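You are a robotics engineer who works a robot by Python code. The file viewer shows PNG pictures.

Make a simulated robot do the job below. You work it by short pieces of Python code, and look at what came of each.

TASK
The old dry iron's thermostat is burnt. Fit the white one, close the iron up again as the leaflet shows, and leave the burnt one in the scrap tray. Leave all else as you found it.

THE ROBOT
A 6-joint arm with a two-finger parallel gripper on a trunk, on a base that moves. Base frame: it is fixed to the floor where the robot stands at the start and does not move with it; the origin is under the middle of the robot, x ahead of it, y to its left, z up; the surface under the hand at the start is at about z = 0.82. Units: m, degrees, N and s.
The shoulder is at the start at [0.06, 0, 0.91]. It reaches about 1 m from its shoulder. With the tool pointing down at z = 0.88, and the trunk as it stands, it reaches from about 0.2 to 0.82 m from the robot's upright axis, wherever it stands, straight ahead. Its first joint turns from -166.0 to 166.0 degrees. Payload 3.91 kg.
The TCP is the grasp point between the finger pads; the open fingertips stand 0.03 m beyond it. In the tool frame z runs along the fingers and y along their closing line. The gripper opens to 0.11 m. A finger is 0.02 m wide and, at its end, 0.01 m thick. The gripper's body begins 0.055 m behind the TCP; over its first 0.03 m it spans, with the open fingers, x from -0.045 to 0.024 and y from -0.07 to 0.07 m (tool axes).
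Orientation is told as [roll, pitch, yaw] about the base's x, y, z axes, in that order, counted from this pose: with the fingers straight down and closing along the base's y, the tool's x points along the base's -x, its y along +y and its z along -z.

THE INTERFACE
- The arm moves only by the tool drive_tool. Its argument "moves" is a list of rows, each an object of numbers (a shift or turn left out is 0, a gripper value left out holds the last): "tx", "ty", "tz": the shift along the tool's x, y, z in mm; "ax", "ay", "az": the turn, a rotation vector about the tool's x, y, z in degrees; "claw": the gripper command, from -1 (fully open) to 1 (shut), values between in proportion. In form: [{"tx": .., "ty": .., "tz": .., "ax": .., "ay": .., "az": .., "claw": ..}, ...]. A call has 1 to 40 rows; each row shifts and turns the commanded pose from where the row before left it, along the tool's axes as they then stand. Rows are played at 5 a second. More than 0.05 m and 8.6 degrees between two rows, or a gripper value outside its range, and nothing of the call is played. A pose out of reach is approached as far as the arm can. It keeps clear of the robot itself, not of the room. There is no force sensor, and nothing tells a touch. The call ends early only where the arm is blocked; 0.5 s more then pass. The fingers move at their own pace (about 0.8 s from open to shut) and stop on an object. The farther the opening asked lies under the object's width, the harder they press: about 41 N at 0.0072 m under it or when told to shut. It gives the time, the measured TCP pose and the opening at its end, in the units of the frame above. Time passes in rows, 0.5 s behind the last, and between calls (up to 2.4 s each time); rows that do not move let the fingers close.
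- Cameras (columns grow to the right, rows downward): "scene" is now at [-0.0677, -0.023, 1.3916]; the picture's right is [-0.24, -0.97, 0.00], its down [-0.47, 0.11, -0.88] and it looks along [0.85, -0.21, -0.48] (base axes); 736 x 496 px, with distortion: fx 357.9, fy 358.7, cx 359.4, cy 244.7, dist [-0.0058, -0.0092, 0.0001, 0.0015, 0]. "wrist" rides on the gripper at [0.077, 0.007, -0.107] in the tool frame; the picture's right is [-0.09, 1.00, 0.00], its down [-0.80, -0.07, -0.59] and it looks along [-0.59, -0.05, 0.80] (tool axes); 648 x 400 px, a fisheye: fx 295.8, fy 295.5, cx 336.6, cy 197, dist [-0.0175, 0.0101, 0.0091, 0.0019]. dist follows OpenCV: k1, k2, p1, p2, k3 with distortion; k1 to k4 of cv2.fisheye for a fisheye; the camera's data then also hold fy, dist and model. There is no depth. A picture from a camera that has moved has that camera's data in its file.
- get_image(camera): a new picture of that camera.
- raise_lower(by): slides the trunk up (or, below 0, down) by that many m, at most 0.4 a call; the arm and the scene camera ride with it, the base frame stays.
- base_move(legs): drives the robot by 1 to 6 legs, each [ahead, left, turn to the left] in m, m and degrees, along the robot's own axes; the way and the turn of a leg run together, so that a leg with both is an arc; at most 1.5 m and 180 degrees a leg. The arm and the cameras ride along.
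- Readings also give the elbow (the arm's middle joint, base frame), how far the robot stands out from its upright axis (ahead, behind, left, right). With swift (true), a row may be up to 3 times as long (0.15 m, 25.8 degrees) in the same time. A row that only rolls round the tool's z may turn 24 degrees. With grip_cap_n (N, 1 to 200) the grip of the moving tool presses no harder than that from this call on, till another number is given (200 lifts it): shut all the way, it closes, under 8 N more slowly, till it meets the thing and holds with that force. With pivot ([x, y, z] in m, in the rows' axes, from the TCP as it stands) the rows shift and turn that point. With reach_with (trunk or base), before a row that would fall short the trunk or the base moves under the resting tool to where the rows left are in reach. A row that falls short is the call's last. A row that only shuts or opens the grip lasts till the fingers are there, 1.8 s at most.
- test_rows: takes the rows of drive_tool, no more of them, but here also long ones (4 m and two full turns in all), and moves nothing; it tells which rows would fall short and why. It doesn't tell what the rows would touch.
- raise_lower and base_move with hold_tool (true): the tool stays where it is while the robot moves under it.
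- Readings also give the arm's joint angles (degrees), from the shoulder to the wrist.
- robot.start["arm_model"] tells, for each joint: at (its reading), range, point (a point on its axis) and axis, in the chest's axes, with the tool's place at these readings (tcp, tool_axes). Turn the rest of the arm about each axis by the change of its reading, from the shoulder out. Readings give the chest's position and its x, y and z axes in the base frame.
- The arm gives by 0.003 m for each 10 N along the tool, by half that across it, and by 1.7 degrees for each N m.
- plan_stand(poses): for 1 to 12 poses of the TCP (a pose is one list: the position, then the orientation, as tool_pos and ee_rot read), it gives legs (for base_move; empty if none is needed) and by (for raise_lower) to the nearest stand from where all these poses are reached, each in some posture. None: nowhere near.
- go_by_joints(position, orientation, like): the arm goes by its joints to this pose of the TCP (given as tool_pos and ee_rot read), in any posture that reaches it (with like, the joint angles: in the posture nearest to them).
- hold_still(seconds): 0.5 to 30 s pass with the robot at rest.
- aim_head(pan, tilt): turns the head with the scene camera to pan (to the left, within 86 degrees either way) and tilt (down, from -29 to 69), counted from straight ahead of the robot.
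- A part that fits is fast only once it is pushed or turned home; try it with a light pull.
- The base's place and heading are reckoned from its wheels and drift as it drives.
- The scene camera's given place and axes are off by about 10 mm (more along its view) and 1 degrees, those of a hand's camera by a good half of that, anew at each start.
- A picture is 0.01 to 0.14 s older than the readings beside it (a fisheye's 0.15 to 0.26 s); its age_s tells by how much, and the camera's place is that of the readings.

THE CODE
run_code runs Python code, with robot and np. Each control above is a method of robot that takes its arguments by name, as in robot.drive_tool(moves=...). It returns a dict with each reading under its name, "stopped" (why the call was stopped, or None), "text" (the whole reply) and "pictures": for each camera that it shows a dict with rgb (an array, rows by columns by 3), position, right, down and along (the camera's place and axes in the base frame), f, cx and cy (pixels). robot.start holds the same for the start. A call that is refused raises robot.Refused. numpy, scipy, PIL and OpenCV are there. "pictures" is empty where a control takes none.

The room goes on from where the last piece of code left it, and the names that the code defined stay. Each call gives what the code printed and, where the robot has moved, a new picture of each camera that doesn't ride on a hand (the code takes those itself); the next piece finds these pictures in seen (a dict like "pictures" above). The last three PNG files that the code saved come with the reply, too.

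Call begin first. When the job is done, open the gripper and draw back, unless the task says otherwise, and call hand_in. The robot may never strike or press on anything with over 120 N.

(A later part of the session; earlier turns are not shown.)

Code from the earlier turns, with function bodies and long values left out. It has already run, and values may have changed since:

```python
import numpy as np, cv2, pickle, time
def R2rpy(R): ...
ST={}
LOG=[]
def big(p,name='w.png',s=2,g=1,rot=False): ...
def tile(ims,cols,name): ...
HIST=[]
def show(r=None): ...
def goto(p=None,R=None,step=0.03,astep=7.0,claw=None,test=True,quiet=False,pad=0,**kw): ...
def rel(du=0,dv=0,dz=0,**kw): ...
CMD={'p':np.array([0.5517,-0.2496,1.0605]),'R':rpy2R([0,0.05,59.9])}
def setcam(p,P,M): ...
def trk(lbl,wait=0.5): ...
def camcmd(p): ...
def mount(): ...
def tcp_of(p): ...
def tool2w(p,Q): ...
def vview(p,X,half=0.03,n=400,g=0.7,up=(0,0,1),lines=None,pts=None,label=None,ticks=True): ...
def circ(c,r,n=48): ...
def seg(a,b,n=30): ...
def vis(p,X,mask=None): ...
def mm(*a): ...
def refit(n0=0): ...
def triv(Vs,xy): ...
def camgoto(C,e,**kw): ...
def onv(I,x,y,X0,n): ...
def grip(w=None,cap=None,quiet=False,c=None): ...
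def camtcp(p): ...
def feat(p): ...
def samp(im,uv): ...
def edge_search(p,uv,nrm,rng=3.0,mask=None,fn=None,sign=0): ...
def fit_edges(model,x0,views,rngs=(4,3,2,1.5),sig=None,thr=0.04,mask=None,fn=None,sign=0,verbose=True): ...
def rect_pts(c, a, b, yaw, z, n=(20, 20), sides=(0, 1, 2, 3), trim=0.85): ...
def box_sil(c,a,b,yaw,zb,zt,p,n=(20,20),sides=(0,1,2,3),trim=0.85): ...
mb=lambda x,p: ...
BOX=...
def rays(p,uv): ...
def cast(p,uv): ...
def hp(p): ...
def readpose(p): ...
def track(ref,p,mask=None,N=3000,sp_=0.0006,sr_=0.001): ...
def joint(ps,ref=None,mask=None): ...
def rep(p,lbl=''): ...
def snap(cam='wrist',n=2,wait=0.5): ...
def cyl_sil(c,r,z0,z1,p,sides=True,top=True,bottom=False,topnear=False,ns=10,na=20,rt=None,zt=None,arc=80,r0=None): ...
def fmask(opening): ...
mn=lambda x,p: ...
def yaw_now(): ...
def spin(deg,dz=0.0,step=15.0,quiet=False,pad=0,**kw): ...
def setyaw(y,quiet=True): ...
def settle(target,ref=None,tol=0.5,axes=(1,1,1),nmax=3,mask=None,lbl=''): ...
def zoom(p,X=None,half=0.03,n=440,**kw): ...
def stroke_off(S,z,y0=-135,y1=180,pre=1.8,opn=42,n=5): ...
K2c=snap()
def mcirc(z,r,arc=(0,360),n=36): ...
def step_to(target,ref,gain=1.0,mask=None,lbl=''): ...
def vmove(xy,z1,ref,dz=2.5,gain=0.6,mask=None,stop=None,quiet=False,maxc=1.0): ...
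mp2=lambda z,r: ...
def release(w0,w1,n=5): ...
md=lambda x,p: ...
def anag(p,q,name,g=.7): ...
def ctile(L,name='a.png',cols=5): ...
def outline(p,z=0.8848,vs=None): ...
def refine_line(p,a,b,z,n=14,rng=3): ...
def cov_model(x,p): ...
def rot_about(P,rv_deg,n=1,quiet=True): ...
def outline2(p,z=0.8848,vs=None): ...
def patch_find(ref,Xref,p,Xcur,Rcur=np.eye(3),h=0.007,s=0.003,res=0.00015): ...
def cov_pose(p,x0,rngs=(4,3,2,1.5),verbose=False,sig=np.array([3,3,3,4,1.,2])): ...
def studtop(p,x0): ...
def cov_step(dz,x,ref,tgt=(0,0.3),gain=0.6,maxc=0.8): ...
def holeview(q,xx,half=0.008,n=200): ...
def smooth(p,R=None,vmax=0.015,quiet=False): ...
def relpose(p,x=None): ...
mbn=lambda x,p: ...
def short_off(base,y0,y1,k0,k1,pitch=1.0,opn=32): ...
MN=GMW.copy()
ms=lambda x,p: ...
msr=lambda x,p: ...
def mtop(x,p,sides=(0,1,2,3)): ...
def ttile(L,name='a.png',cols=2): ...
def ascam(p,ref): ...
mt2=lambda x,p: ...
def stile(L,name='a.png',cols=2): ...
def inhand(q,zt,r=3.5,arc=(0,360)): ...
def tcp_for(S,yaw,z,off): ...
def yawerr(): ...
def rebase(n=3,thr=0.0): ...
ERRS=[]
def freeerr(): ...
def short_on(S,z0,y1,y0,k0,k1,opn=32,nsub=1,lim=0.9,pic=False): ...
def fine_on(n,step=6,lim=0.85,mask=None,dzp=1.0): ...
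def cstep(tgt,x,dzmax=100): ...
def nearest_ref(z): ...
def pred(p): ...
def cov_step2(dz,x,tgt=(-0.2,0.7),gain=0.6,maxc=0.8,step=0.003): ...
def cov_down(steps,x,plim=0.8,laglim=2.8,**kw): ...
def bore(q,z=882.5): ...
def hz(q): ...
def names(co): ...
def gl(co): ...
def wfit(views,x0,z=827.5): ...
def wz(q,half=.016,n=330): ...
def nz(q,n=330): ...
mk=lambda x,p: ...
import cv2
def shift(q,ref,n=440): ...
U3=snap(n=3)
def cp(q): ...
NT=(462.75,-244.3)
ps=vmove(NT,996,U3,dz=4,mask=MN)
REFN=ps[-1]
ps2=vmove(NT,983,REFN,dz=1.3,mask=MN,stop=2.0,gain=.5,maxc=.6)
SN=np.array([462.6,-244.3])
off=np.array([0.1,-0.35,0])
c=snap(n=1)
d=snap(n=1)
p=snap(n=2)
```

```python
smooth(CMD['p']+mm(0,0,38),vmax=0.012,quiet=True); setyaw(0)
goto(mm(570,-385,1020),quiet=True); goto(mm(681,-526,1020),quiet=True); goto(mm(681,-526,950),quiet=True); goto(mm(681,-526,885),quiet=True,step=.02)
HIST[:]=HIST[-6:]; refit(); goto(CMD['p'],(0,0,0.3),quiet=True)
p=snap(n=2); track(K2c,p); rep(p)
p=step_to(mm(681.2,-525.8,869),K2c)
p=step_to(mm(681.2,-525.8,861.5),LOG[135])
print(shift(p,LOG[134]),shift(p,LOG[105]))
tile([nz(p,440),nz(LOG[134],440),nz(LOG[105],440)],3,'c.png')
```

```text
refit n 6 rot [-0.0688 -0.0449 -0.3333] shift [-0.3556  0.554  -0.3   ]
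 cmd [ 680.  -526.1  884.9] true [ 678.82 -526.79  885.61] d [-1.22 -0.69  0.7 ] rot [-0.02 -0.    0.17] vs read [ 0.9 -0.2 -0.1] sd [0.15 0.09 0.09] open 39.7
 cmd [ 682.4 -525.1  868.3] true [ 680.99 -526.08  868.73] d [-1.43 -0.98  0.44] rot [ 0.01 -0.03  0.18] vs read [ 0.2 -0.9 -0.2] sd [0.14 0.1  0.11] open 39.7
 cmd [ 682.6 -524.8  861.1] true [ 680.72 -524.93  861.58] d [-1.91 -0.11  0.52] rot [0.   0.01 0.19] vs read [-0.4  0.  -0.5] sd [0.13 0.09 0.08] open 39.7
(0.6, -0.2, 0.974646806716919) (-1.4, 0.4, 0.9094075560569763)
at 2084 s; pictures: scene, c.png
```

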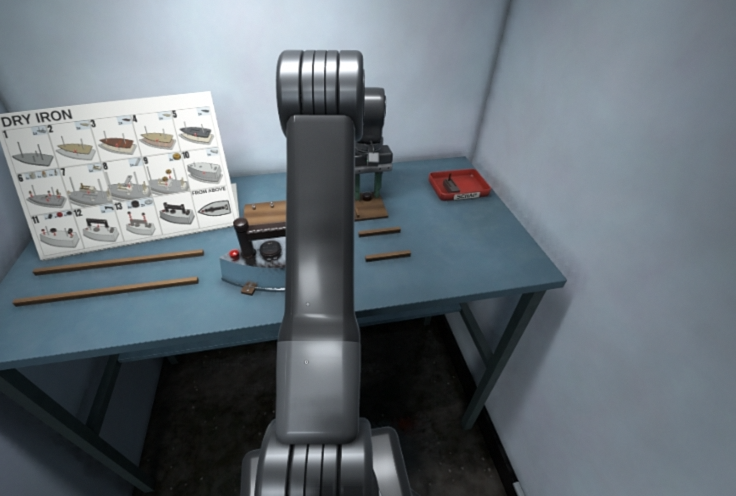

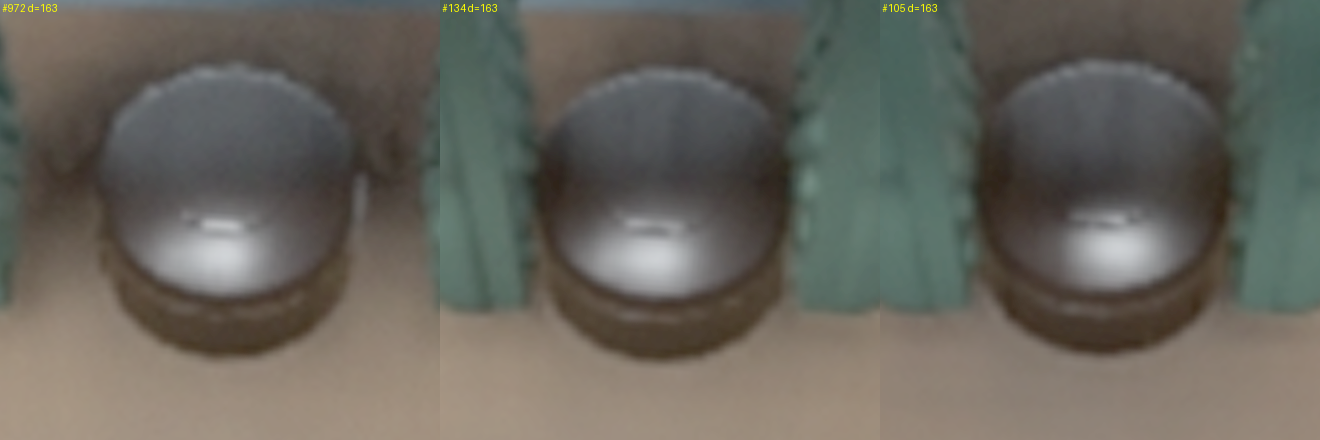

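```python
rel(dv=-0.6,quiet=True); grip(28,quiet=True); grip(0); a=snap(); track(LOG[135],a,MN); rep(a); print(shift(a,LOG[134])); KH2=a
rel(dz=10,step=.003,quiet=True); b=snap(); print(shift(b,LOG[134]))
del BOX['nut2']
smooth(mm(682,-525,1025),vmax=0.02,quiet=True)
smooth(mm(453,-368,1025),vmax=0.025,quiet=True); setyaw(165)
goto(mm(453,-368,1020),(0,0,165),quiet=True); U0=snap(n=3); rep(U0)
goto(mm(461.6,-370.4,1020),quiet=True); U3=snap(n=3); track(U0,U3,MN); rep(U3)
r133=cp(LOG[133]); track(LOG[131],r133,MN); rep(r133,'133'); u3=cp(U3); track(r133,u3,MN); rep(u3,'U3 old frame')
print(shift(U3,LOG[133]))
X=mm(462.05,-370.1,958)
tile([vview(U0,X,half=.012,n=420,g=.9),nz(U3,420),nz(LOG[133],420)],3,'c.png')
```

```text
t 2085.7 cmd [ 682.6 -525.4  861.1] [-0.   0.   0.3] err [-0.6 -0.7  1.7] [ 0.2  0.1 -0.1] open 24.8 q7 -11.3 
 cmd [ 682.6 -525.4  861.1] true [ 681.64 -526.02  861.84] d [-0.99 -0.6   0.78] rot [0.11 0.14 0.21] vs read [-0.5  0.4 -1.1] sd [0.13 0.09 0.08] open 24.8
(0.0, 0.6, 0.9951921701431274)
(0.0, 0.6, 0.9873483777046204)
 cmd [ 453. -368. 1020.] true [ 452.48 -368.23 1023.19] d [-0.52 -0.23  3.19] rot [  0.15  -0.11 164.72] vs read [0. 0. 0.] sd [0. 0. 0.] open 24.8
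 cmd [ 461.6 -370.4 1020. ] true [ 461.01 -371.39 1022.72] d [-0.59 -0.99  2.72] rot [  0.13  -0.06 164.71] vs read [0.5 0.1 0.6] sd [0.17 0.11 0.07] open 24.8
133 cmd [ 463.1 -370.2 1015.4] true [ 462.   -372.32 1014.99] d [-1.1  -2.12 -0.41] rot [  0.03  -0.11 165.25] vs read [-0.5 -0.2 -0.7] sd [0.22 0.14 0.1 ] open 24.8
U3 old frame cmd [ 461.6 -370.4 1020. ] true [ 460.55 -371.54 1021.72] d [-1.05 -1.14  1.72] rot [  0.11  -0.1  164.78] vs read [ 0.1 -0.1 -0.5] sd [0.14 0.09 0.06] open 24.8
(0.0, 0.5, 0.9899283647537231)
at 2099 s; pictures: scene, c.png
```

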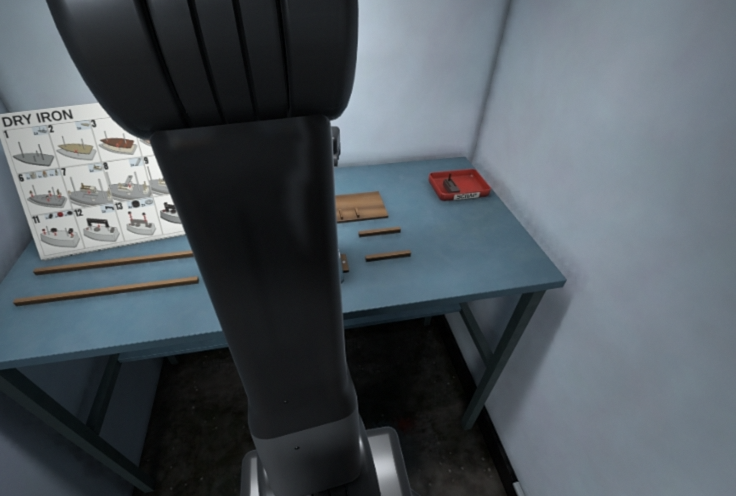

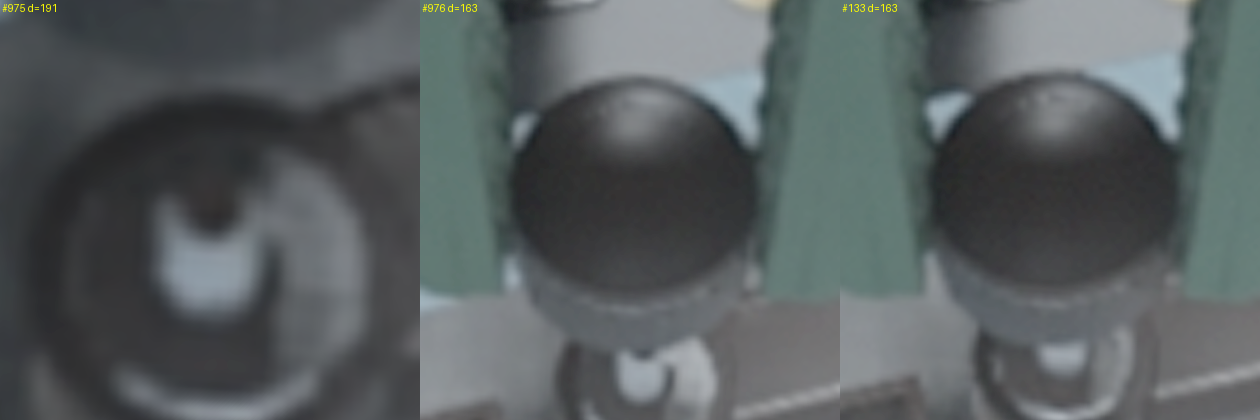

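```python
NT=(460.9,-370.15)
ps=vmove(NT,997.5,U3,dz=4,mask=MN); REFN=ps[-1]
ps2=vmove(NT,984,REFN,dz=1.3,mask=MN,stop=2.0,gain=.5,maxc=.6)
tile([nz(q) for q in (ps+ps2)[-8:]],4,'c.png')
```

```text
cmd z 1016.4 true [ 460.62 -371.24 1019.29] d [-0.9 -1.6  2.9] lag 0.2 rot [  0.1  -0.1 164.7] open 24.8
cmd z 1012.8 true [ 461.17 -371.12 1015.47] d [-0.5 -2.1  2.7] lag -0.0 rot [  0.1  -0.1 164.7] open 24.8
cmd z 1009.2 true [ 460.78 -369.81 1012.  ] d [-0.8 -1.4  2.8] lag 0.1 rot [  0.2  -0.1 164.7] open 24.8
cmd z 1005.6 true [ 461.13 -369.83 1007.9 ] d [-0.5 -1.2  2.3] lag -0.4 rot [  0.2  -0.  164.7] open 24.8
cmd z 1002.0 true [ 460.68 -370.64 1004.45] d [-0.8 -1.8  2.5] lag -0.3 rot [  0.1  -0.1 164.7] open 24.8
cmd z 998.4 true [ 460.19 -369.39 1001.25] d [-1.4 -0.9  2.9] lag 0.2 rot [  0.2  -0.1 164.7] open 24.8
cmd z 994.8 true [ 460.51 -370.44  997.65] d [-1.5 -1.5  2.9] lag 0.1 rot [  0.1  -0.1 164.7] open 24.8
cmd z 993.5 true [ 460.9  -369.69  995.09] d [-1.3 -0.9  1.5] lag -1.3 rot [  0.1  -0.1 164.7] open 24.8
cmd z 992.3 true [ 461.53 -369.67  993.7 ] d [-0.7 -0.6  1.4] lag -1.5 rot [  0.1  -0.1 164.7] open 24.8
cmd z 991.1 true [ 460.96 -370.4   992.29] d [-0.9 -1.1  1.2] lag -1.6 rot [  0.2  -0.1 164.7] open 24.8
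cmd z 989.8 true [ 460.96 -370.64  991.52] d [-0.9 -1.5  1.7] lag -1.2 rot [  0.1  -0.1 164.7] open 24.8
cmd z 988.6 true [ 461.01 -370.43  989.86] d [-0.8 -1.5  1.3] lag -1.6 rot [  0.1  -0.1 164.7] open 24.8
cmd z 987.3 true [ 460.95 -370.42  989.89] d [-0.8 -1.6  2.6] lag -0.3 rot [  0.1  -0.  164.7] open 24.8
cmd z 986.1 true [ 461.14 -370.17  988.11] d [-0.6 -1.5  2. ] lag -0.8 rot [  0.1   0.1 164.7] open 24.8
cmd z 984.9 true [ 461.21 -370.13  988.12] d [-0.4 -1.5  3.3] lag 0.4 rot [  0.1   0.  164.7] open 24.8
cmd z 983.6 true [ 461.17 -370.13  988.11] d [-0.3 -1.5  4.5] lag 1.6 rot [  0.    0.1 164.7] open 24.8
cmd z 982.4 true [ 461.09 -370.16  988.1 ] d [-0.3 -1.5  5.7] lag 2.9 rot [  0.    0.2 164.7] open 24.8
lag: stop
at 2116 s; pictures: scene, c.png
```

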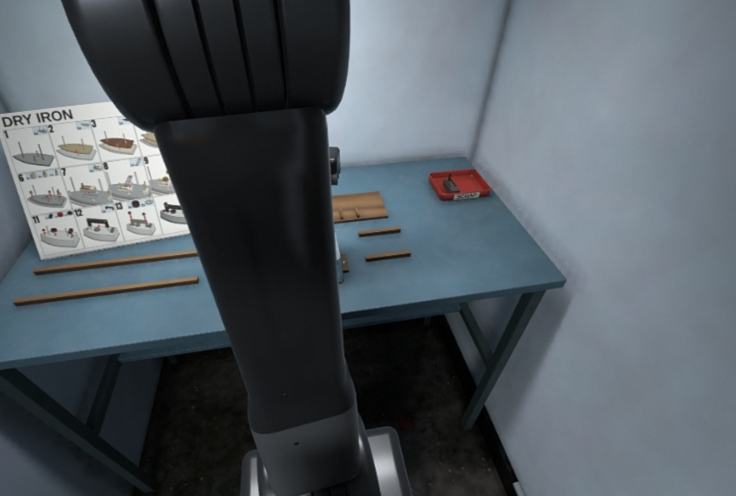

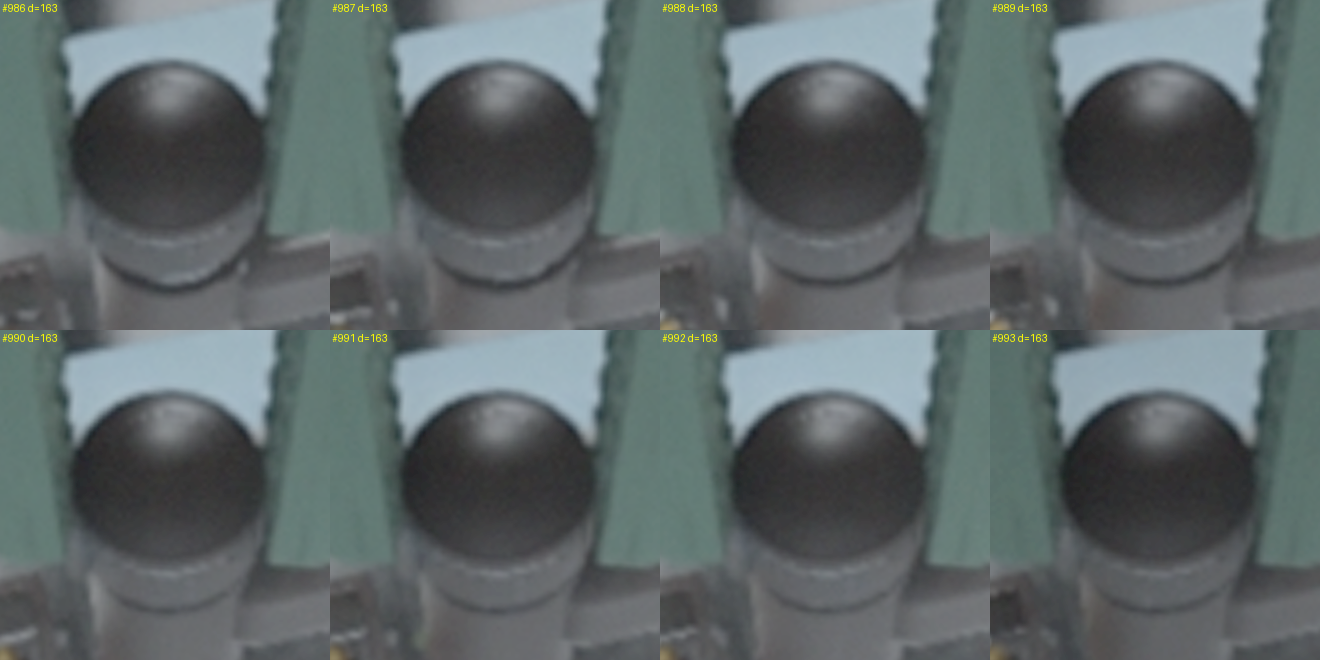

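```python
SH=np.array([463.0,-368.8]); off=np.array([1.1,-0.35,0])
goto(tcp_for(SH,165,984.5,off),quiet=True)
for y in [120,75,30,-15,-60,-105,-150]:
    goto(tcp_for(SH,y,984.5-(165-y)/360,off),(0,0,y),quiet=True,astep=8.4); show()
c=snap(n=1); rel(dz=4.0,quiet=True); d=snap(n=1); track(c,d,MN); print('follows',(tcp_of(d)[0]-tcp_of(c)[0])*1000); rep(c); rep(d)
rel(dz=-2.5,quiet=True)
tile([nz(q) for q in [c,d]],3,'c.png')
```

```text
t 2117.8 cmd [ 462.1 -368.   984.4] [  0.   0. 120.] err [-0.1 -0.4  3.7] [ 0.1 -0.1  0.1] open 24.8 q7 -115.6 
t 2119.3 cmd [ 462.9 -367.6  984.3] [ 0.  0. 75.] err [-1.2 -0.7  2.1] [-0.1 -0.1 -0.1] open 24.8 q7 -70.3 
t 2120.9 cmd [ 463.8 -367.9  984.1] [ 0.  0. 30.] err [-2.1 -1.8  3.2] [ 0.  -0.1  0. ] open 24.8 q7 -25.4 
t 2122.6 cmd [ 464.2 -368.7  984. ] [  0.   0. -15.] err [-0.8 -1.   3.1] [ 0.  -0.2 -0.2] open 24.8 q7 19.8 
t 2124.1 cmd [ 463.9 -369.6  983.9] [  0.   0. -60.] err [-1.7 -1.6  1.9] [-0.1 -0.  -0.2] open 24.8 q7 64.7 
t 2125.6 cmd [ 463.1 -370.   983.8] [   0.    0. -105.] err [-0.7 -0.   4.2] [-0.1 -0.1  0.1] open 24.8 q7 109.3 
t 2127.1 cmd [ 462.2 -369.7  983.6] [   0.    0. -150.] err [-1.7 -2.   3.1] [-0.1  0.   0.1] open 24.8 q7 154.4 
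follows [0.0673 0.0308 0.026 ]
 cmd [ 462.2 -369.7  983.6] true [ 460.93 -371.53  986.44] d [-1.29 -1.88  2.82] rot [   0.11   -0.07 -150.21] vs read [0. 0. 0.] sd [0. 0. 0.] open 24.8
 cmd [ 462.2 -369.7  987.6] true [ 460.99 -371.5   986.47] d [-1.23 -1.85 -1.15] rot [   0.11   -0.17 -150.38] vs read [ 0.2 -0.3  0. ] sd [0.11 0.1  0.03] open 24.8
at 2129 s; pictures: scene, c.png
```

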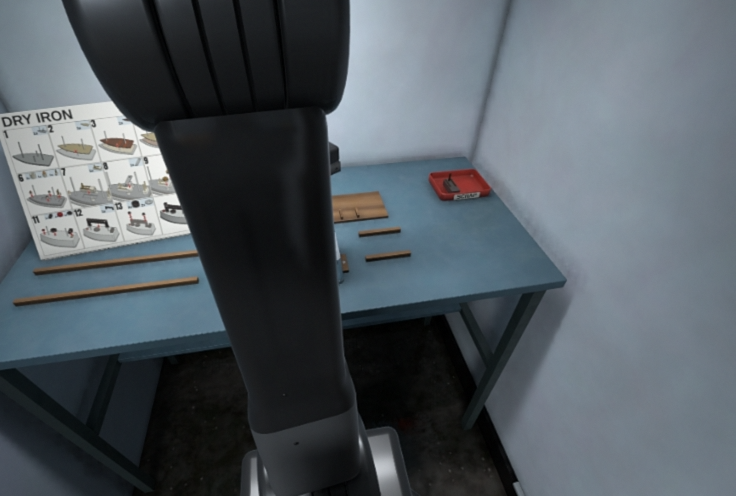

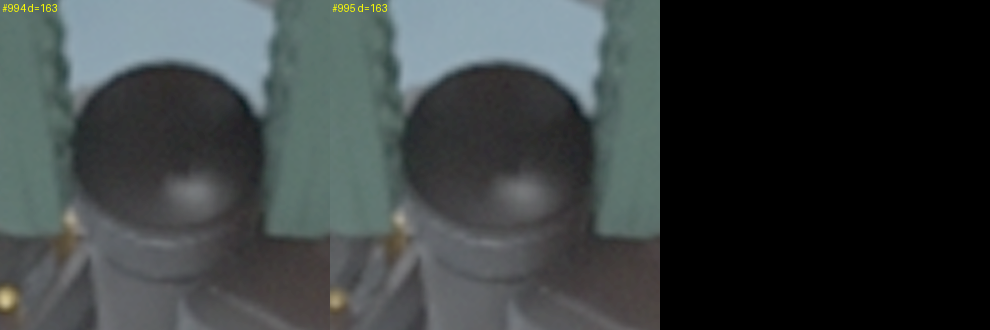

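```python
grip(40,quiet=True); ERRS[:]=[]
CMD['p']=CMD['p']+mm(-1.0,-1.1,1.5)
r=short_on((461.9,-370.0),986.0,165,-150,1,4,opn=40,nsub=3); show()
setyaw(165); freeerr(); goto(mm(461.9,-370.0,982.5),quiet=True); show(); grip(0); print(yawerr())
spin(-90,dz=-0.25,step=15,quiet=True,pad=1); print(yawerr(),ST['open'])
ps=fine_on(14,step=15,lim=0.8)
tile([nz(q,260) for q in ps],5,'c.png')
```

```text
1 open 24.4 yaw lag [-0.2  0.2  0.4  0.3] err [-0.7  0.4  0.2] z 984.5
2 open 24.8 yaw lag [0.3 0.4 0.4 0.3] err [-1.6 -0.3  3.3] z 986.7
  rebase [-0.9  0.7  2.7]
3 open 24.6 yaw lag [0.4 0.3 0.5 0.6] err [0.5 1.2 2.2] z 984.7
t 2172.2 cmd [ 461.9 -370.   982.5] [   0.    0. -150.] err [0.7 0.8 0.9] [-0.   0.1 -0.5] open 40.6 q7 155.0 
t 2176.0 cmd [ 461.9 -370.   982.5] [ -0.   0. 165.] err [-0.1 -0.8  0.9] [-0.1 -0.1 -0.3] open 40.6 q7 -160.3 
t 2176.8 cmd [ 461.9 -370.   982.5] [ -0.   0. 165.] err [-0.2  0.7  0.9] [-0.1 -0.1 -0.3] open 24.8 q7 -160.3 
0.3000871141538469
0.4999124796890268 0.0248
0 lag(pic) 0.21 lag(read) -0.40 open 24.8
1 lag(pic) 0.39 lag(read) -0.30 open 24.8
2 lag(pic) 0.13 lag(read) -0.50 open 24.8
3 lag(pic) 0.49 lag(read) -0.10 open 24.8
4 lag(pic) 0.26 lag(read) -0.40 open 24.8
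5 lag(pic) 0.41 lag(read) -0.20 open 24.8
6 lag(pic) 0.53 lag(read) -0.10 open 24.8
7 lag(pic) 0.62 lag(read) 0.00 open 24.8
8 lag(pic) 0.31 lag(read) -0.40 open 24.8
9 lag(pic) 0.56 lag(read) -0.20 open 24.5
10 lag(pic) 0.38 lag(read) -0.30 open 24.4
11 lag(pic) 0.57 lag(read) -0.20 open 24.4
12 lag(pic) 0.55 lag(read) -0.10 open 24.4
13 lag(pic) 0.85 lag(read) -0.00 open 24.8
at 2197 s; pictures: scene, c.png
```

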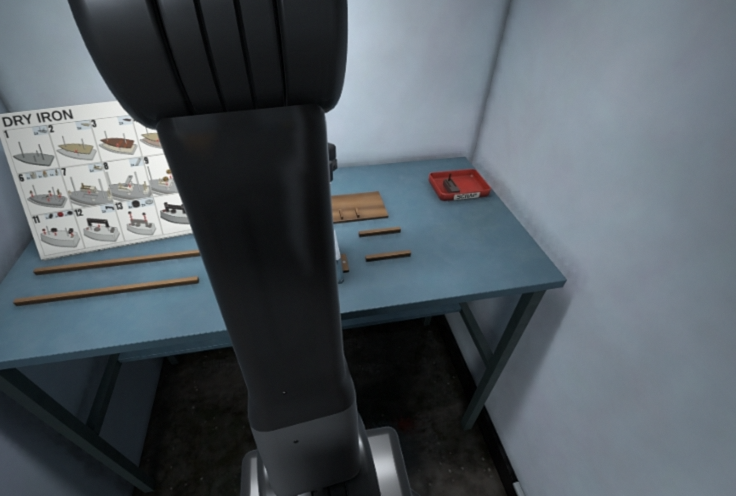

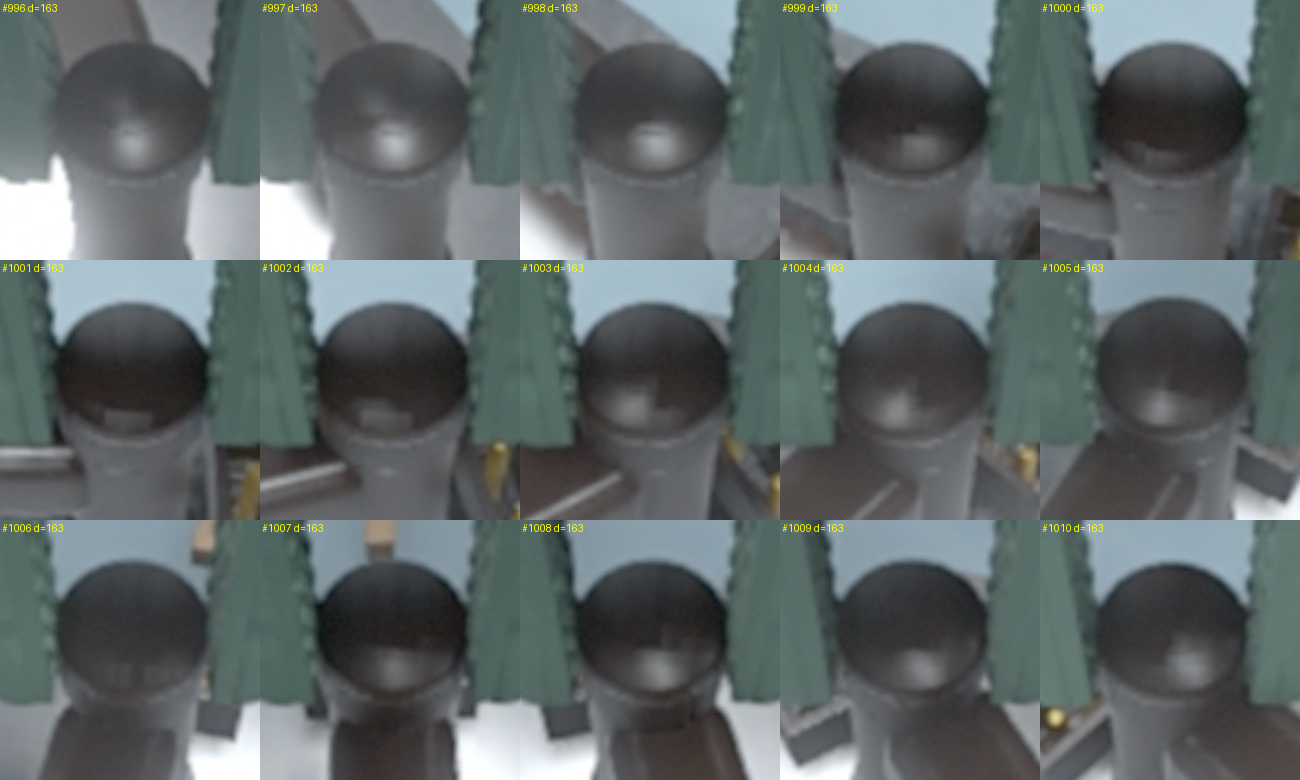

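```python
spin(0.5,quiet=True); grip(40,quiet=True); freeerr(); setyaw(100); freeerr(); goto(mm(461.9,-370.0,981.5),quiet=True); show(); grip(0); print(yawerr())
ps=fine_on(12,step=6,lim=1.3,dzp=0.5)
tile([nz(q,260) for q in ps],5,'c.png')
```

```text
t 2201.2 cmd [ 461.9 -370.   981.5] [  0.  -0. 100.] err [ 0.3 -0.2  2.5] [ 0.2  0.  -0.1] open 39.8 q7 -95.5 
t 2202.0 cmd [ 461.9 -370.   981.5] [  0.  -0. 100.] err [0.3 0.3 2.8] [ 0.2  0.1 -0.1] open 24.7 q7 -95.6 
0.09982534015086092
0 lag(pic) 0.32 lag(read) -0.00 open 24.7
1 lag(pic) 0.00 lag(read) -0.20 open 24.6
2 lag(pic) 0.18 lag(read) -0.10 open 24.4
3 lag(pic) 0.27 lag(read) 0.00 open 24.8
4 lag(pic) 0.03 lag(read) -0.10 open 24.7
5 lag(pic) 0.19 lag(read) 0.00 open 25.0
6 lag(pic) 0.13 lag(read) 0.00 open 25.0
7 lag(pic) 0.25 lag(read) 0.10 open 24.4
8 lag(pic) -0.09 lag(read) -0.20 open 24.3
9 lag(pic) 0.26 lag(read) -0.10 open 24.4
10 lag(pic) 0.32 lag(read) 0.10 open 24.6
11 lag(pic) 0.35 lag(read) 0.10 open 24.8
at 2215 s; pictures: scene, c.png
```

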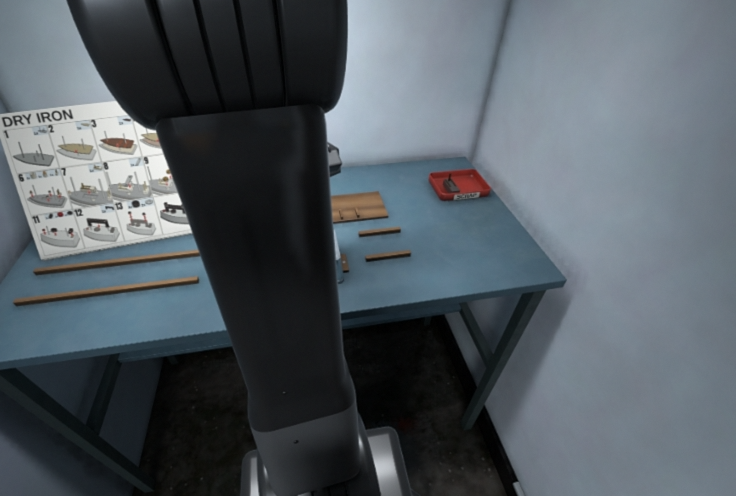

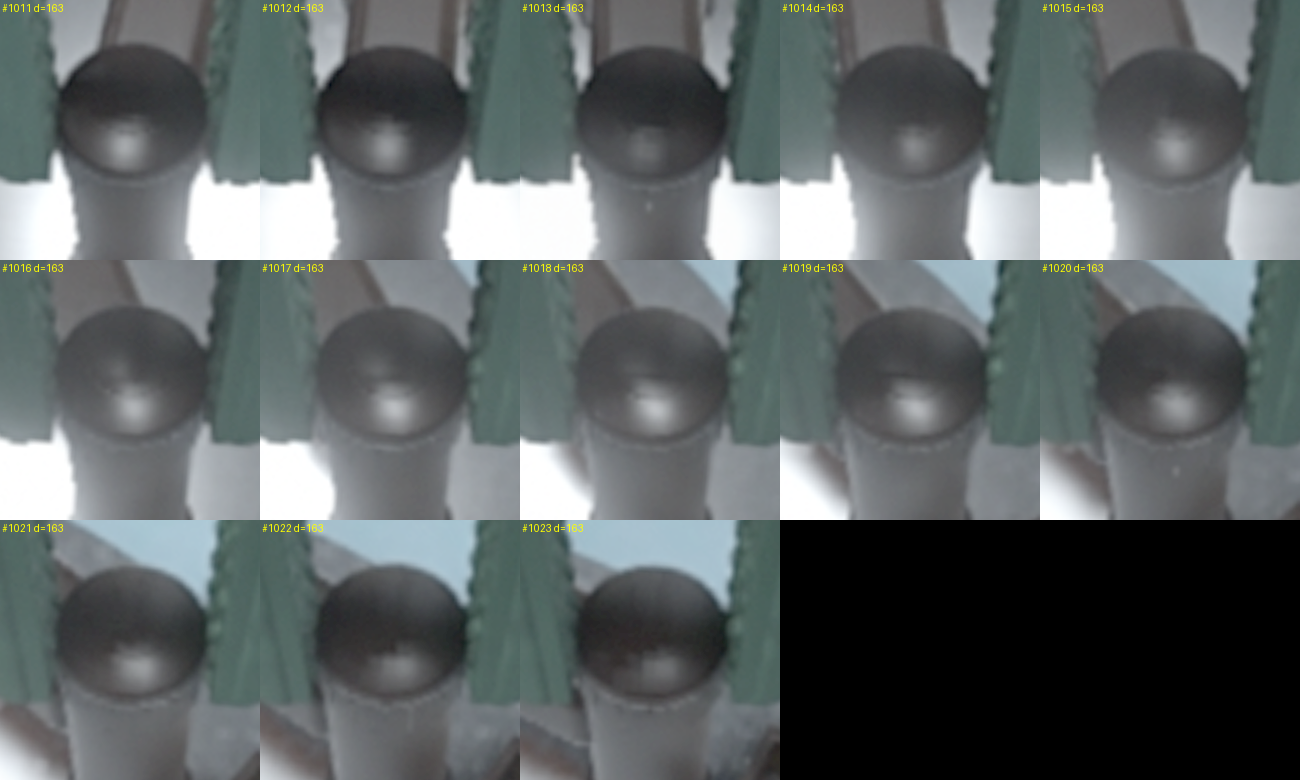

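```python
q0=ps[-1]
grip(40,quiet=True); q1=snap(n=2); track(q0,q1,MN); rep(q0); rep(q1)
setyaw(-150); goto(mm(462,-370.3,981),quiet=True); q=snap(n=4); old=cp(LOG[116]); track(old,q,MN); rep(old); rep(q)
X=mm(462.3,-370.3,950)
tile([vview(old,X,half=.02,n=600,g=.6),vview(q,X,half=.02,n=600,g=.6)],2,'c.png')
```

```text
cmd [ 461.9 -370.   981.4] true [ 463.13 -368.67  983.67] d [1.23 1.33 2.27] rot [-0.03  0.1  28.25] vs read [ 0.8  1.8 -0.2] sd [0.11 0.11 0.08] open 24.8
 cmd [ 461.9 -370.   981.4] true [ 462.77 -368.56  983.22] d [0.87 1.44 1.82] rot [-0.01  0.13 27.57] vs read [ 1.1  1.  -0.8] sd [0.08 0.08 0.05] open 39.8
 cmd [ 463.1 -369.1  981.7] true [ 462.76 -369.94  982.35] d [-0.34 -0.85  0.66] rot [   0.     -0.3  -149.68] vs read [ 0.3 -0.1  0.3] sd [0.16 0.12 0.08] open 42.4
 cmd [ 462.  -370.3  981. ] true [ 462.38 -371.45  983.57] d [ 0.38 -1.15  2.57] rot [  -0.07   -0.15 -150.19] vs read [-0.3  0.2 -0.2] sd [0.11 0.1  0.04] open 39.8
at 2220 s; pictures: scene, c.png
```

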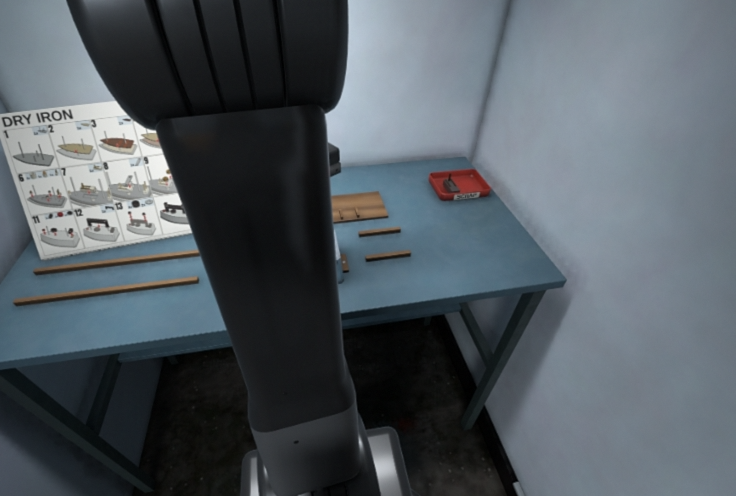

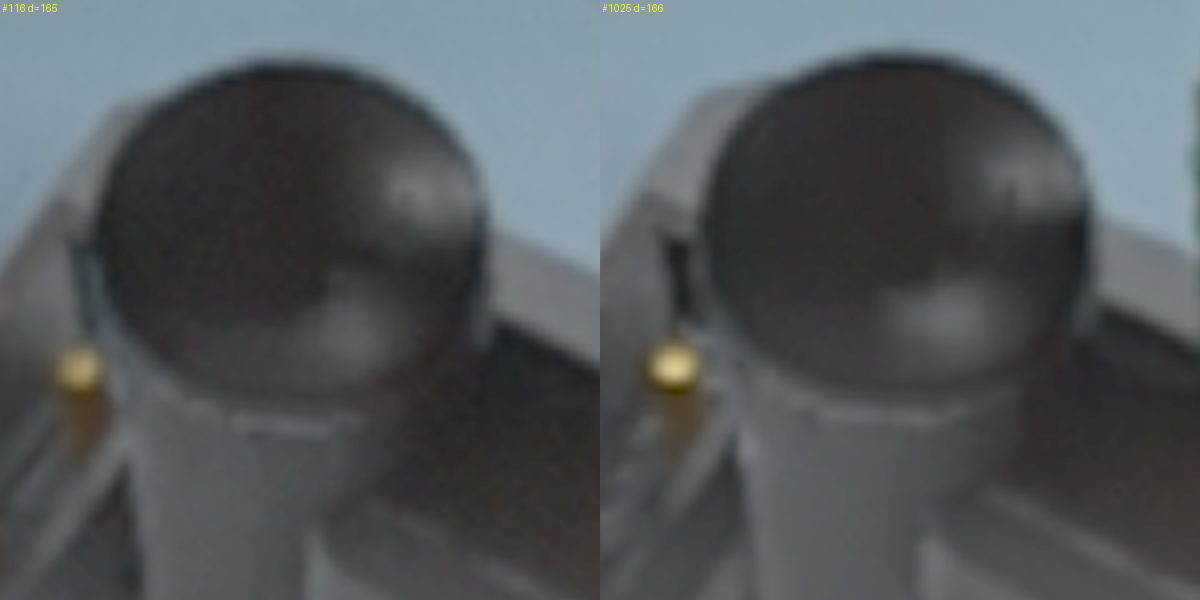

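```python
smooth(CMD['p']+mm(0,0,38),vmax=0.012,quiet=True); setyaw(90)
goto(mm(462.5,-305,1019),quiet=True); goto(mm(462.9,-244.4,1019),quiet=True); setyaw(175)
HIST[:]=HIST[-5:]; refit(); goto(mm(462.9,-244.4,1000),(0,0,175),quiet=True,step=.01); 
goto(mm(462.9,-244.4,982),quiet=True,step=.005); show(); p=snap(n=2)
print(shift(p,LOG[83]))
tile([nz(p,440),nz(LOG[83],440)],2,'c.png')
```

```text
refit n 5 rot [ 0.0223  0.0275 -0.24  ] shift [0.7823 1.2704 2.58  ]
t 2229.5 cmd [ 462.9 -244.4  982. ] [  0.   0. 175.] err [0.3 0.3 0.9] [ 0.1 -0.2 -0.2] open 39.8 q7 -153.3 
(1.0, 0.7, 0.970637321472168)
at 2230 s; pictures: scene, c.png
```

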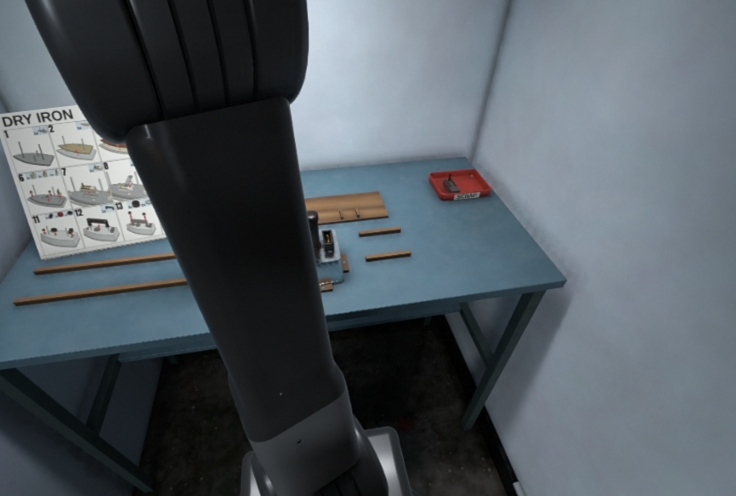

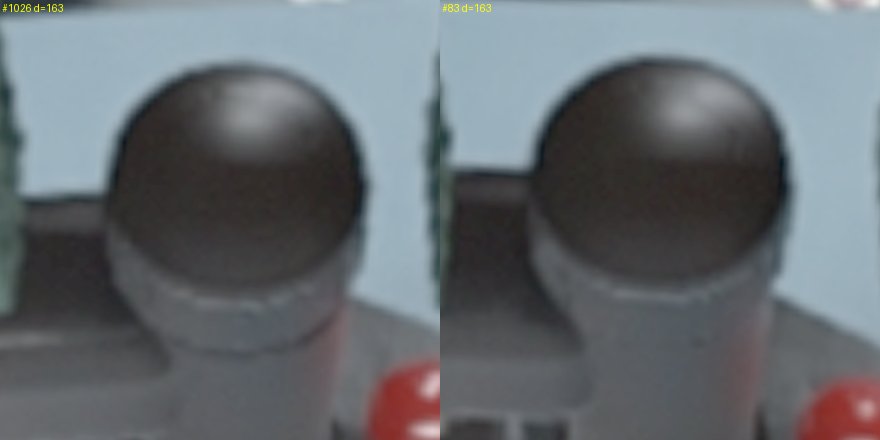

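```python
rel(dv=1.2,dz=-0.5,quiet=True); grip(0); print(yawerr())
spin(-105,dz=-0.3,step=15,quiet=True,pad=1); print(yawerr(),ST['open'])
ps=fine_on(13,step=15,lim=1.2)
tile([nz(q,260) for q in ps],5,'c.png')
```

```text
t 2231.5 cmd [ 462.9 -243.2  981.5] [  0.   0. 175.] err [-0.  -1.4  0.4] [ 0.1 -0.1 -0.2] open 24.6 q7 -153.2 
0.19991263199825993
0.09965073107165724 0.0246
0 lag(pic) -0.02 lag(read) -0.10 open 24.6
1 lag(pic) -0.28 lag(read) -0.30 open 24.6
2 lag(pic) -0.19 lag(read) -0.20 open 24.6
3 lag(pic) -0.11 lag(read) -0.00 open 24.6
4 lag(pic) -0.02 lag(read) -0.10 open 24.6
5 lag(pic) 0.23 lag(read) 0.20 open 24.6
6 lag(pic) 0.13 lag(read) -0.00 open 24.6
7 lag(pic) 0.17 lag(read) 0.10 open 24.6
8 lag(pic) 0.09 lag(read) -0.00 open 24.6
9 lag(pic) 0.23 lag(read) 0.10 open 24.6
10 lag(pic) 0.27 lag(read) 0.30 open 24.5
11 lag(pic) 0.13 lag(read) 0.10 open 24.9
12 lag(pic) 0.30 lag(read) 0.20 open 24.7
at 2251 s; pictures: scene, c.png
```

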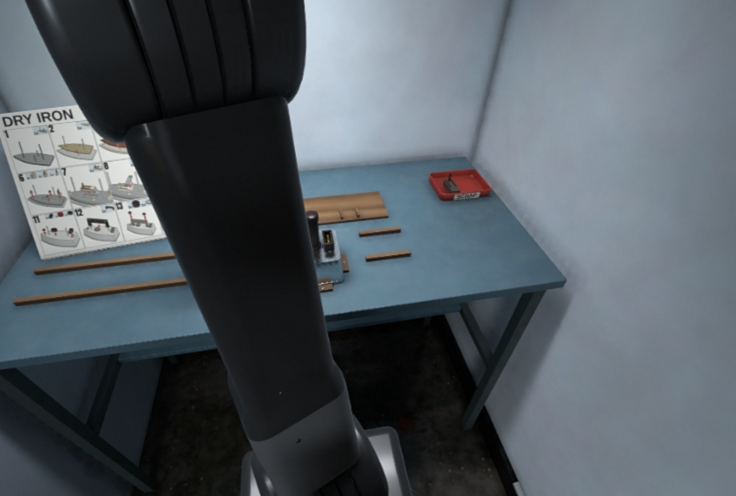

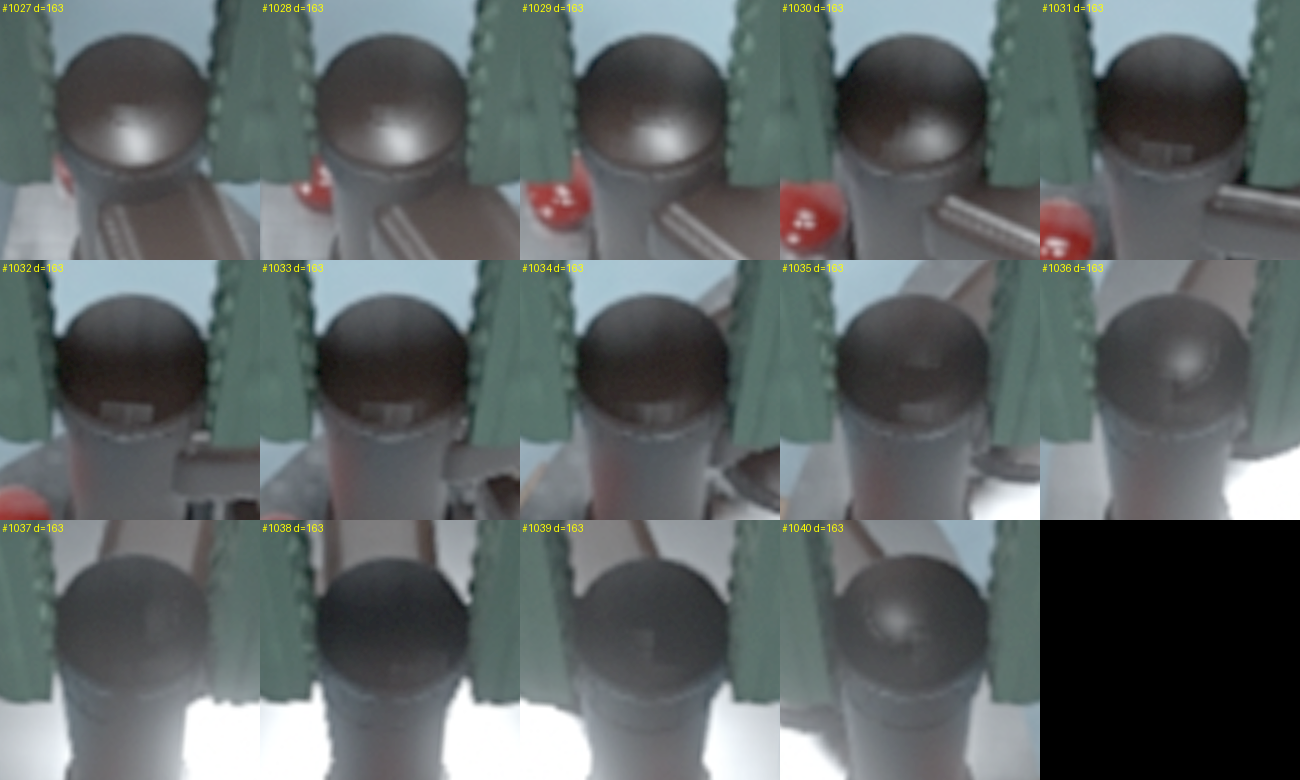

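```python
q0=ps[-1]; grip(40,quiet=True); q1=snap(n=2); track(q0,q1,MN); print('wind-up',R2rpy(tcp_of(q0)[1])[2]-R2rpy(tcp_of(q1)[1])[2])
setyaw(0); goto(mm(463,-243.6,981.2),quiet=True); p=snap(n=1); show(); grip(0); print(yawerr())
ps=fine_on(10,step=6,lim=1.3,dzp=0.5)
c=ps[-1]; rel(dz=3,quiet=True); d=snap(n=2); track(c,d,MN); print('pull follows',(tcp_of(d)[0]-tcp_of(c)[0])*1000)
rel(dz=-3,quiet=True); q0=snap(n=2); grip(40,quiet=True); q1=snap(n=2); track(q0,q1,MN); print('wind-up',R2rpy(tcp_of(q0)[1])[2]-R2rpy(tcp_of(q1)[1])[2])
setyaw(-135); q=snap(n=4); old=cp(LOG[79]); track(old,q,MN); rep(old); rep(q)
X=mm(463.5,-244.3,950)
tile([vview(old,X,half=.02,n=600,g=.6),vview(q,X,half=.02,n=600,g=.6)],2,'c.png')
```

```text
wind-up 0.6002915863513039
t 2255.3 cmd [ 463.  -243.6  981.2] [ 0.  0. -0.] err [-0.7 -2.2  0.9] [-0.  -0.1 -0.4] open 40.4 q7 21.8 
t 2256.1 cmd [ 463.  -243.6  981.2] [ 0.  0. -0.] err [-0.  -0.6  1.6] [ 0.1 -0.1 -0.4] open 24.7 q7 21.7 
0.39991253045882796
0 lag(pic) 0.61 lag(read) 0.20 open 24.5
1 lag(pic) 0.55 lag(read) 0.10 open 24.5
2 lag(pic) 0.43 lag(read) 0.10 open 24.8
3 lag(pic) 0.67 lag(read) 0.20 open 24.8
4 lag(pic) 0.41 lag(read) 0.10 open 24.8
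5 lag(pic) 0.45 lag(read) 0.10 open 24.5
6 lag(pic) 0.48 lag(read) 0.10 open 24.4
7 lag(pic) 0.42 lag(read) 0.00 open 24.7
8 lag(pic) 0.47 lag(read) 0.00 open 24.5
9 lag(pic) 0.80 lag(read) 0.50 open 24.7
pull follows [-0.0626 -0.0073 -0.0163]
wind-up 0.4905252602374972
 cmd [ 464.5 -244.   982.4] true [ 464.28 -244.36  982.89] d [-0.23 -0.41  0.47] rot [   0.32   -0.12 -134.93] vs read [-0.1 -0.1 -0.1] sd [0.11 0.1  0.04] open 41.8
 cmd [ 463.  -243.6  981.1] true [ 462.73 -245.22  982.34] d [-0.27 -1.62  1.22] rot [   0.08   -0.19 -135.36] vs read [ 0.6 -0.4  0.8] sd [0.14 0.11 0.05] open 39.8
at 2272 s; pictures: scene, c.png
```

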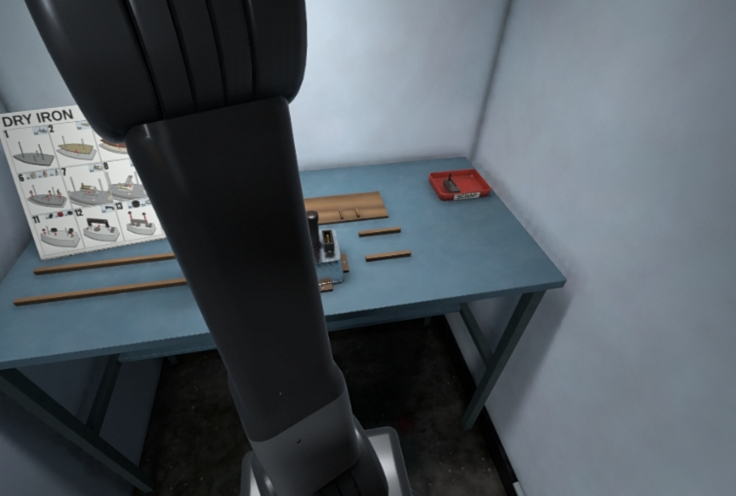

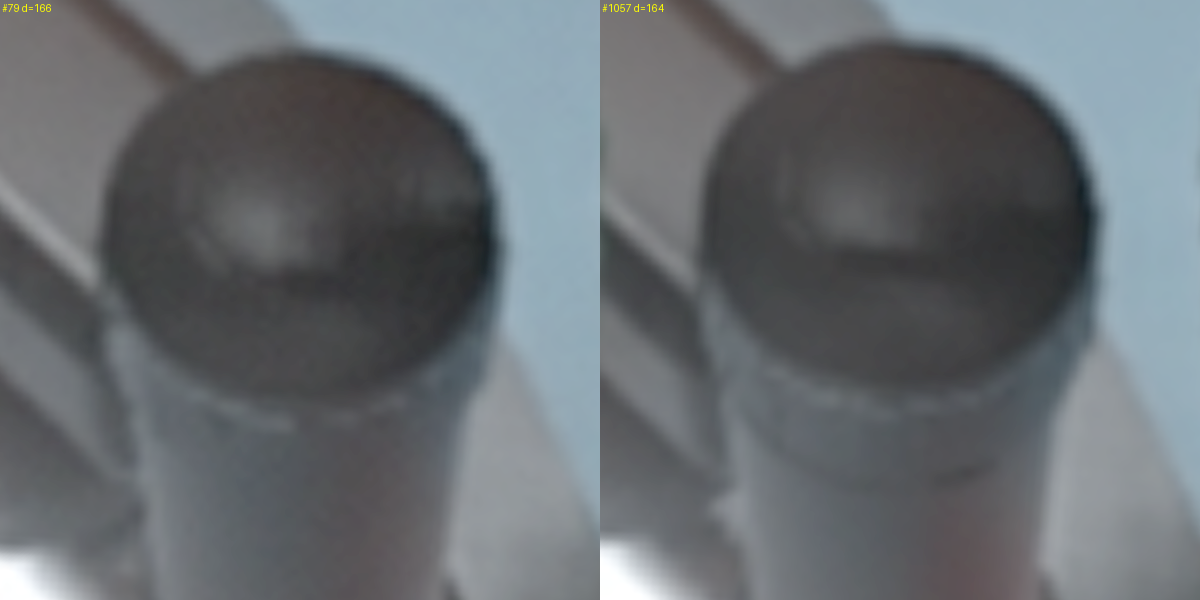

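```python
smooth(CMD['p']+mm(0,0,26),vmax=0.01,quiet=True); grip(70,quiet=True)
def again(ids,S):
    olds=[];news=[]
    for i in ids:
        o=cp(LOG[i]); T,R=tcp_of(o); y=R2rpy(R)[2]
        setyaw(round(y)); goto(T-mm(0,-1,1),quiet=True); q=snap(n=4); track(o,q); olds.append(o); news.append(q)
    return olds,news
oN,nN=again([75,76,77],None)
goto(mm(463,-307,1010),quiet=True)
oH,nH=again([112,113,114],None)
def dshift(olds,news,X):
    A=[];b=[]
    for o,q in zip(olds,news):
        n=400; half=.02
        I=np.asarray(vview(o,X,half=half,n=n,g=.6,label='',ticks=False).convert('RGB'),np.float32).mean(2); J=np.asarray(vview(q,X,half=half,n=n,g=.6,label='',ticks=False).convert('RGB'),np.float32).mean(2)
        yy,xx=np.mgrid[:n,:n]; m=(((xx-200)/150.)**2+((yy-185)/150.)**2<1)&(yy<230)
        W=np.eye(2,3,dtype=np.float32)
        cc,W=cv2.findTransformECC(I,J,W,cv2.MOTION_TRANSLATION,(3,100,1e-5),m.astype(np.uint8),5)
        f=X-o['position']; f/=np.linalg.norm(f); r=np.cross(f,[0,0,1]); r/=np.linalg.norm(r); dn=np.cross(f,r)
        A+=[r,dn]; b+=[W[0,2]*0.1,W[1,2]*0.1]; print('  shift',np.round(W[:,2]*.1,2),round(cc,3))
    s,res,_,_=np.linalg.lstsq(np.array(A),np.array(b),rcond=None); print('3D shift',np.round(s,2),'res',np.round(np.array(A)@s-b,2))
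dshift(oN,nN,mm(464,-244.5,959)); dshift(oH,nH,mm(462.5,-370.5,959))
tile([vview(q,mm(464,-244.5,955),half=.02,n=220,g=.6) for q in oN]+[vview(q,mm(462.5,-370.5,955),half=.02,n=220,g=.6) for q in oH]+[vview(q,mm(464,-244.5,955),half=.02,n=220,g=.6) for q in nN]+[vview(q,mm(462.5,-370.5,955),half=.02,n=220,g=.6) for q in nH],6,'c.png')
```

```text
shift [ 0.08 -0.57] 0.963
  shift [0.79 0.44] 0.997
  shift [-0.49  0.67] 0.997
3D shift [-0.32 -0.72 -0.19] res [ 0.25  0.01 -0.06 -0.07  0.18  0.07]
  shift [-0.99  0.37] 0.982
  shift [0.27 0.76] 0.998
  shift [ 0.85 -0.3 ] 0.975
3D shift [-0.89 -0.33 -0.02] res [ 0.09 -0.06  0.06  0.05  0.05  0.01]
at 2289 s; pictures: scene, c.png
```

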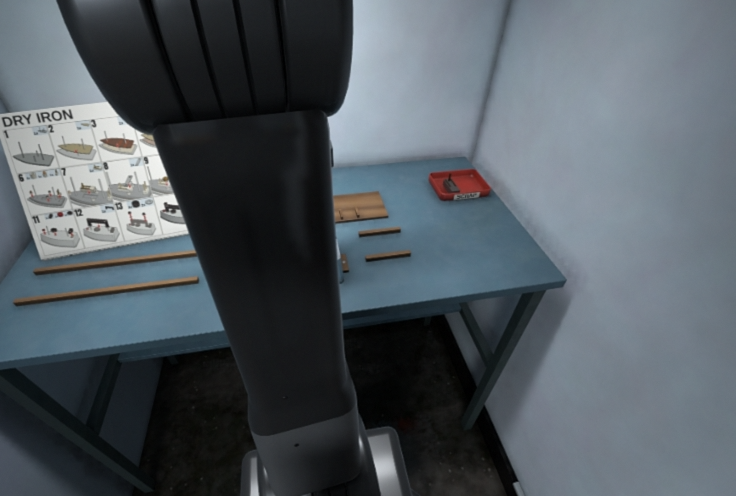

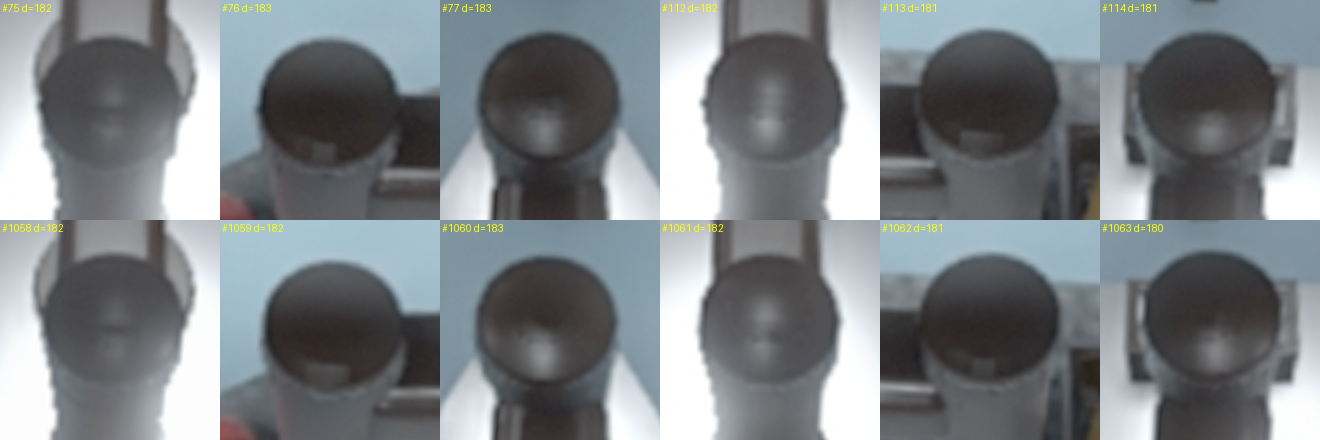

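```python
goto(CMD['p']+mm(0,0,25),quiet=True); grip(110,quiet=True); setyaw(0)
goto(mm(410,-307,1030),quiet=True)
goto(mm(400,-307,1010),(0,-42,0),quiet=True)
goto(mm(398,-307,975),(0,-45,0),quiet=True); F1=snap(n=4); show()
big(F1,'w.png',rot=True,g=.7)
tile([vview(F1,X,half=.025,n=500,g=.7) for X in (mm(463.5,-245,948),mm(461.8,-370.5,948))],2,'c.png')
goto(mm(410,-307,1040),(0,-20,0),quiet=True); goto(mm(470,-400,1050),(0,0,0),quiet=True)
goto(mm(670,-720,1000),(0,0,0),quiet=True); F2=snap(n=3); big(F2,'w2.png',rot=True,g=.7)
```

```text
t 2296.8 cmd [ 398. -307.  975.] [ -0. -45.   0.] err [ 0.   0.3 -0.3] [ 0.1  0.3 -0.4] open 109.7 q7 67.3
at 2304 s; pictures: scene, w.png, c.png, w2.png
```

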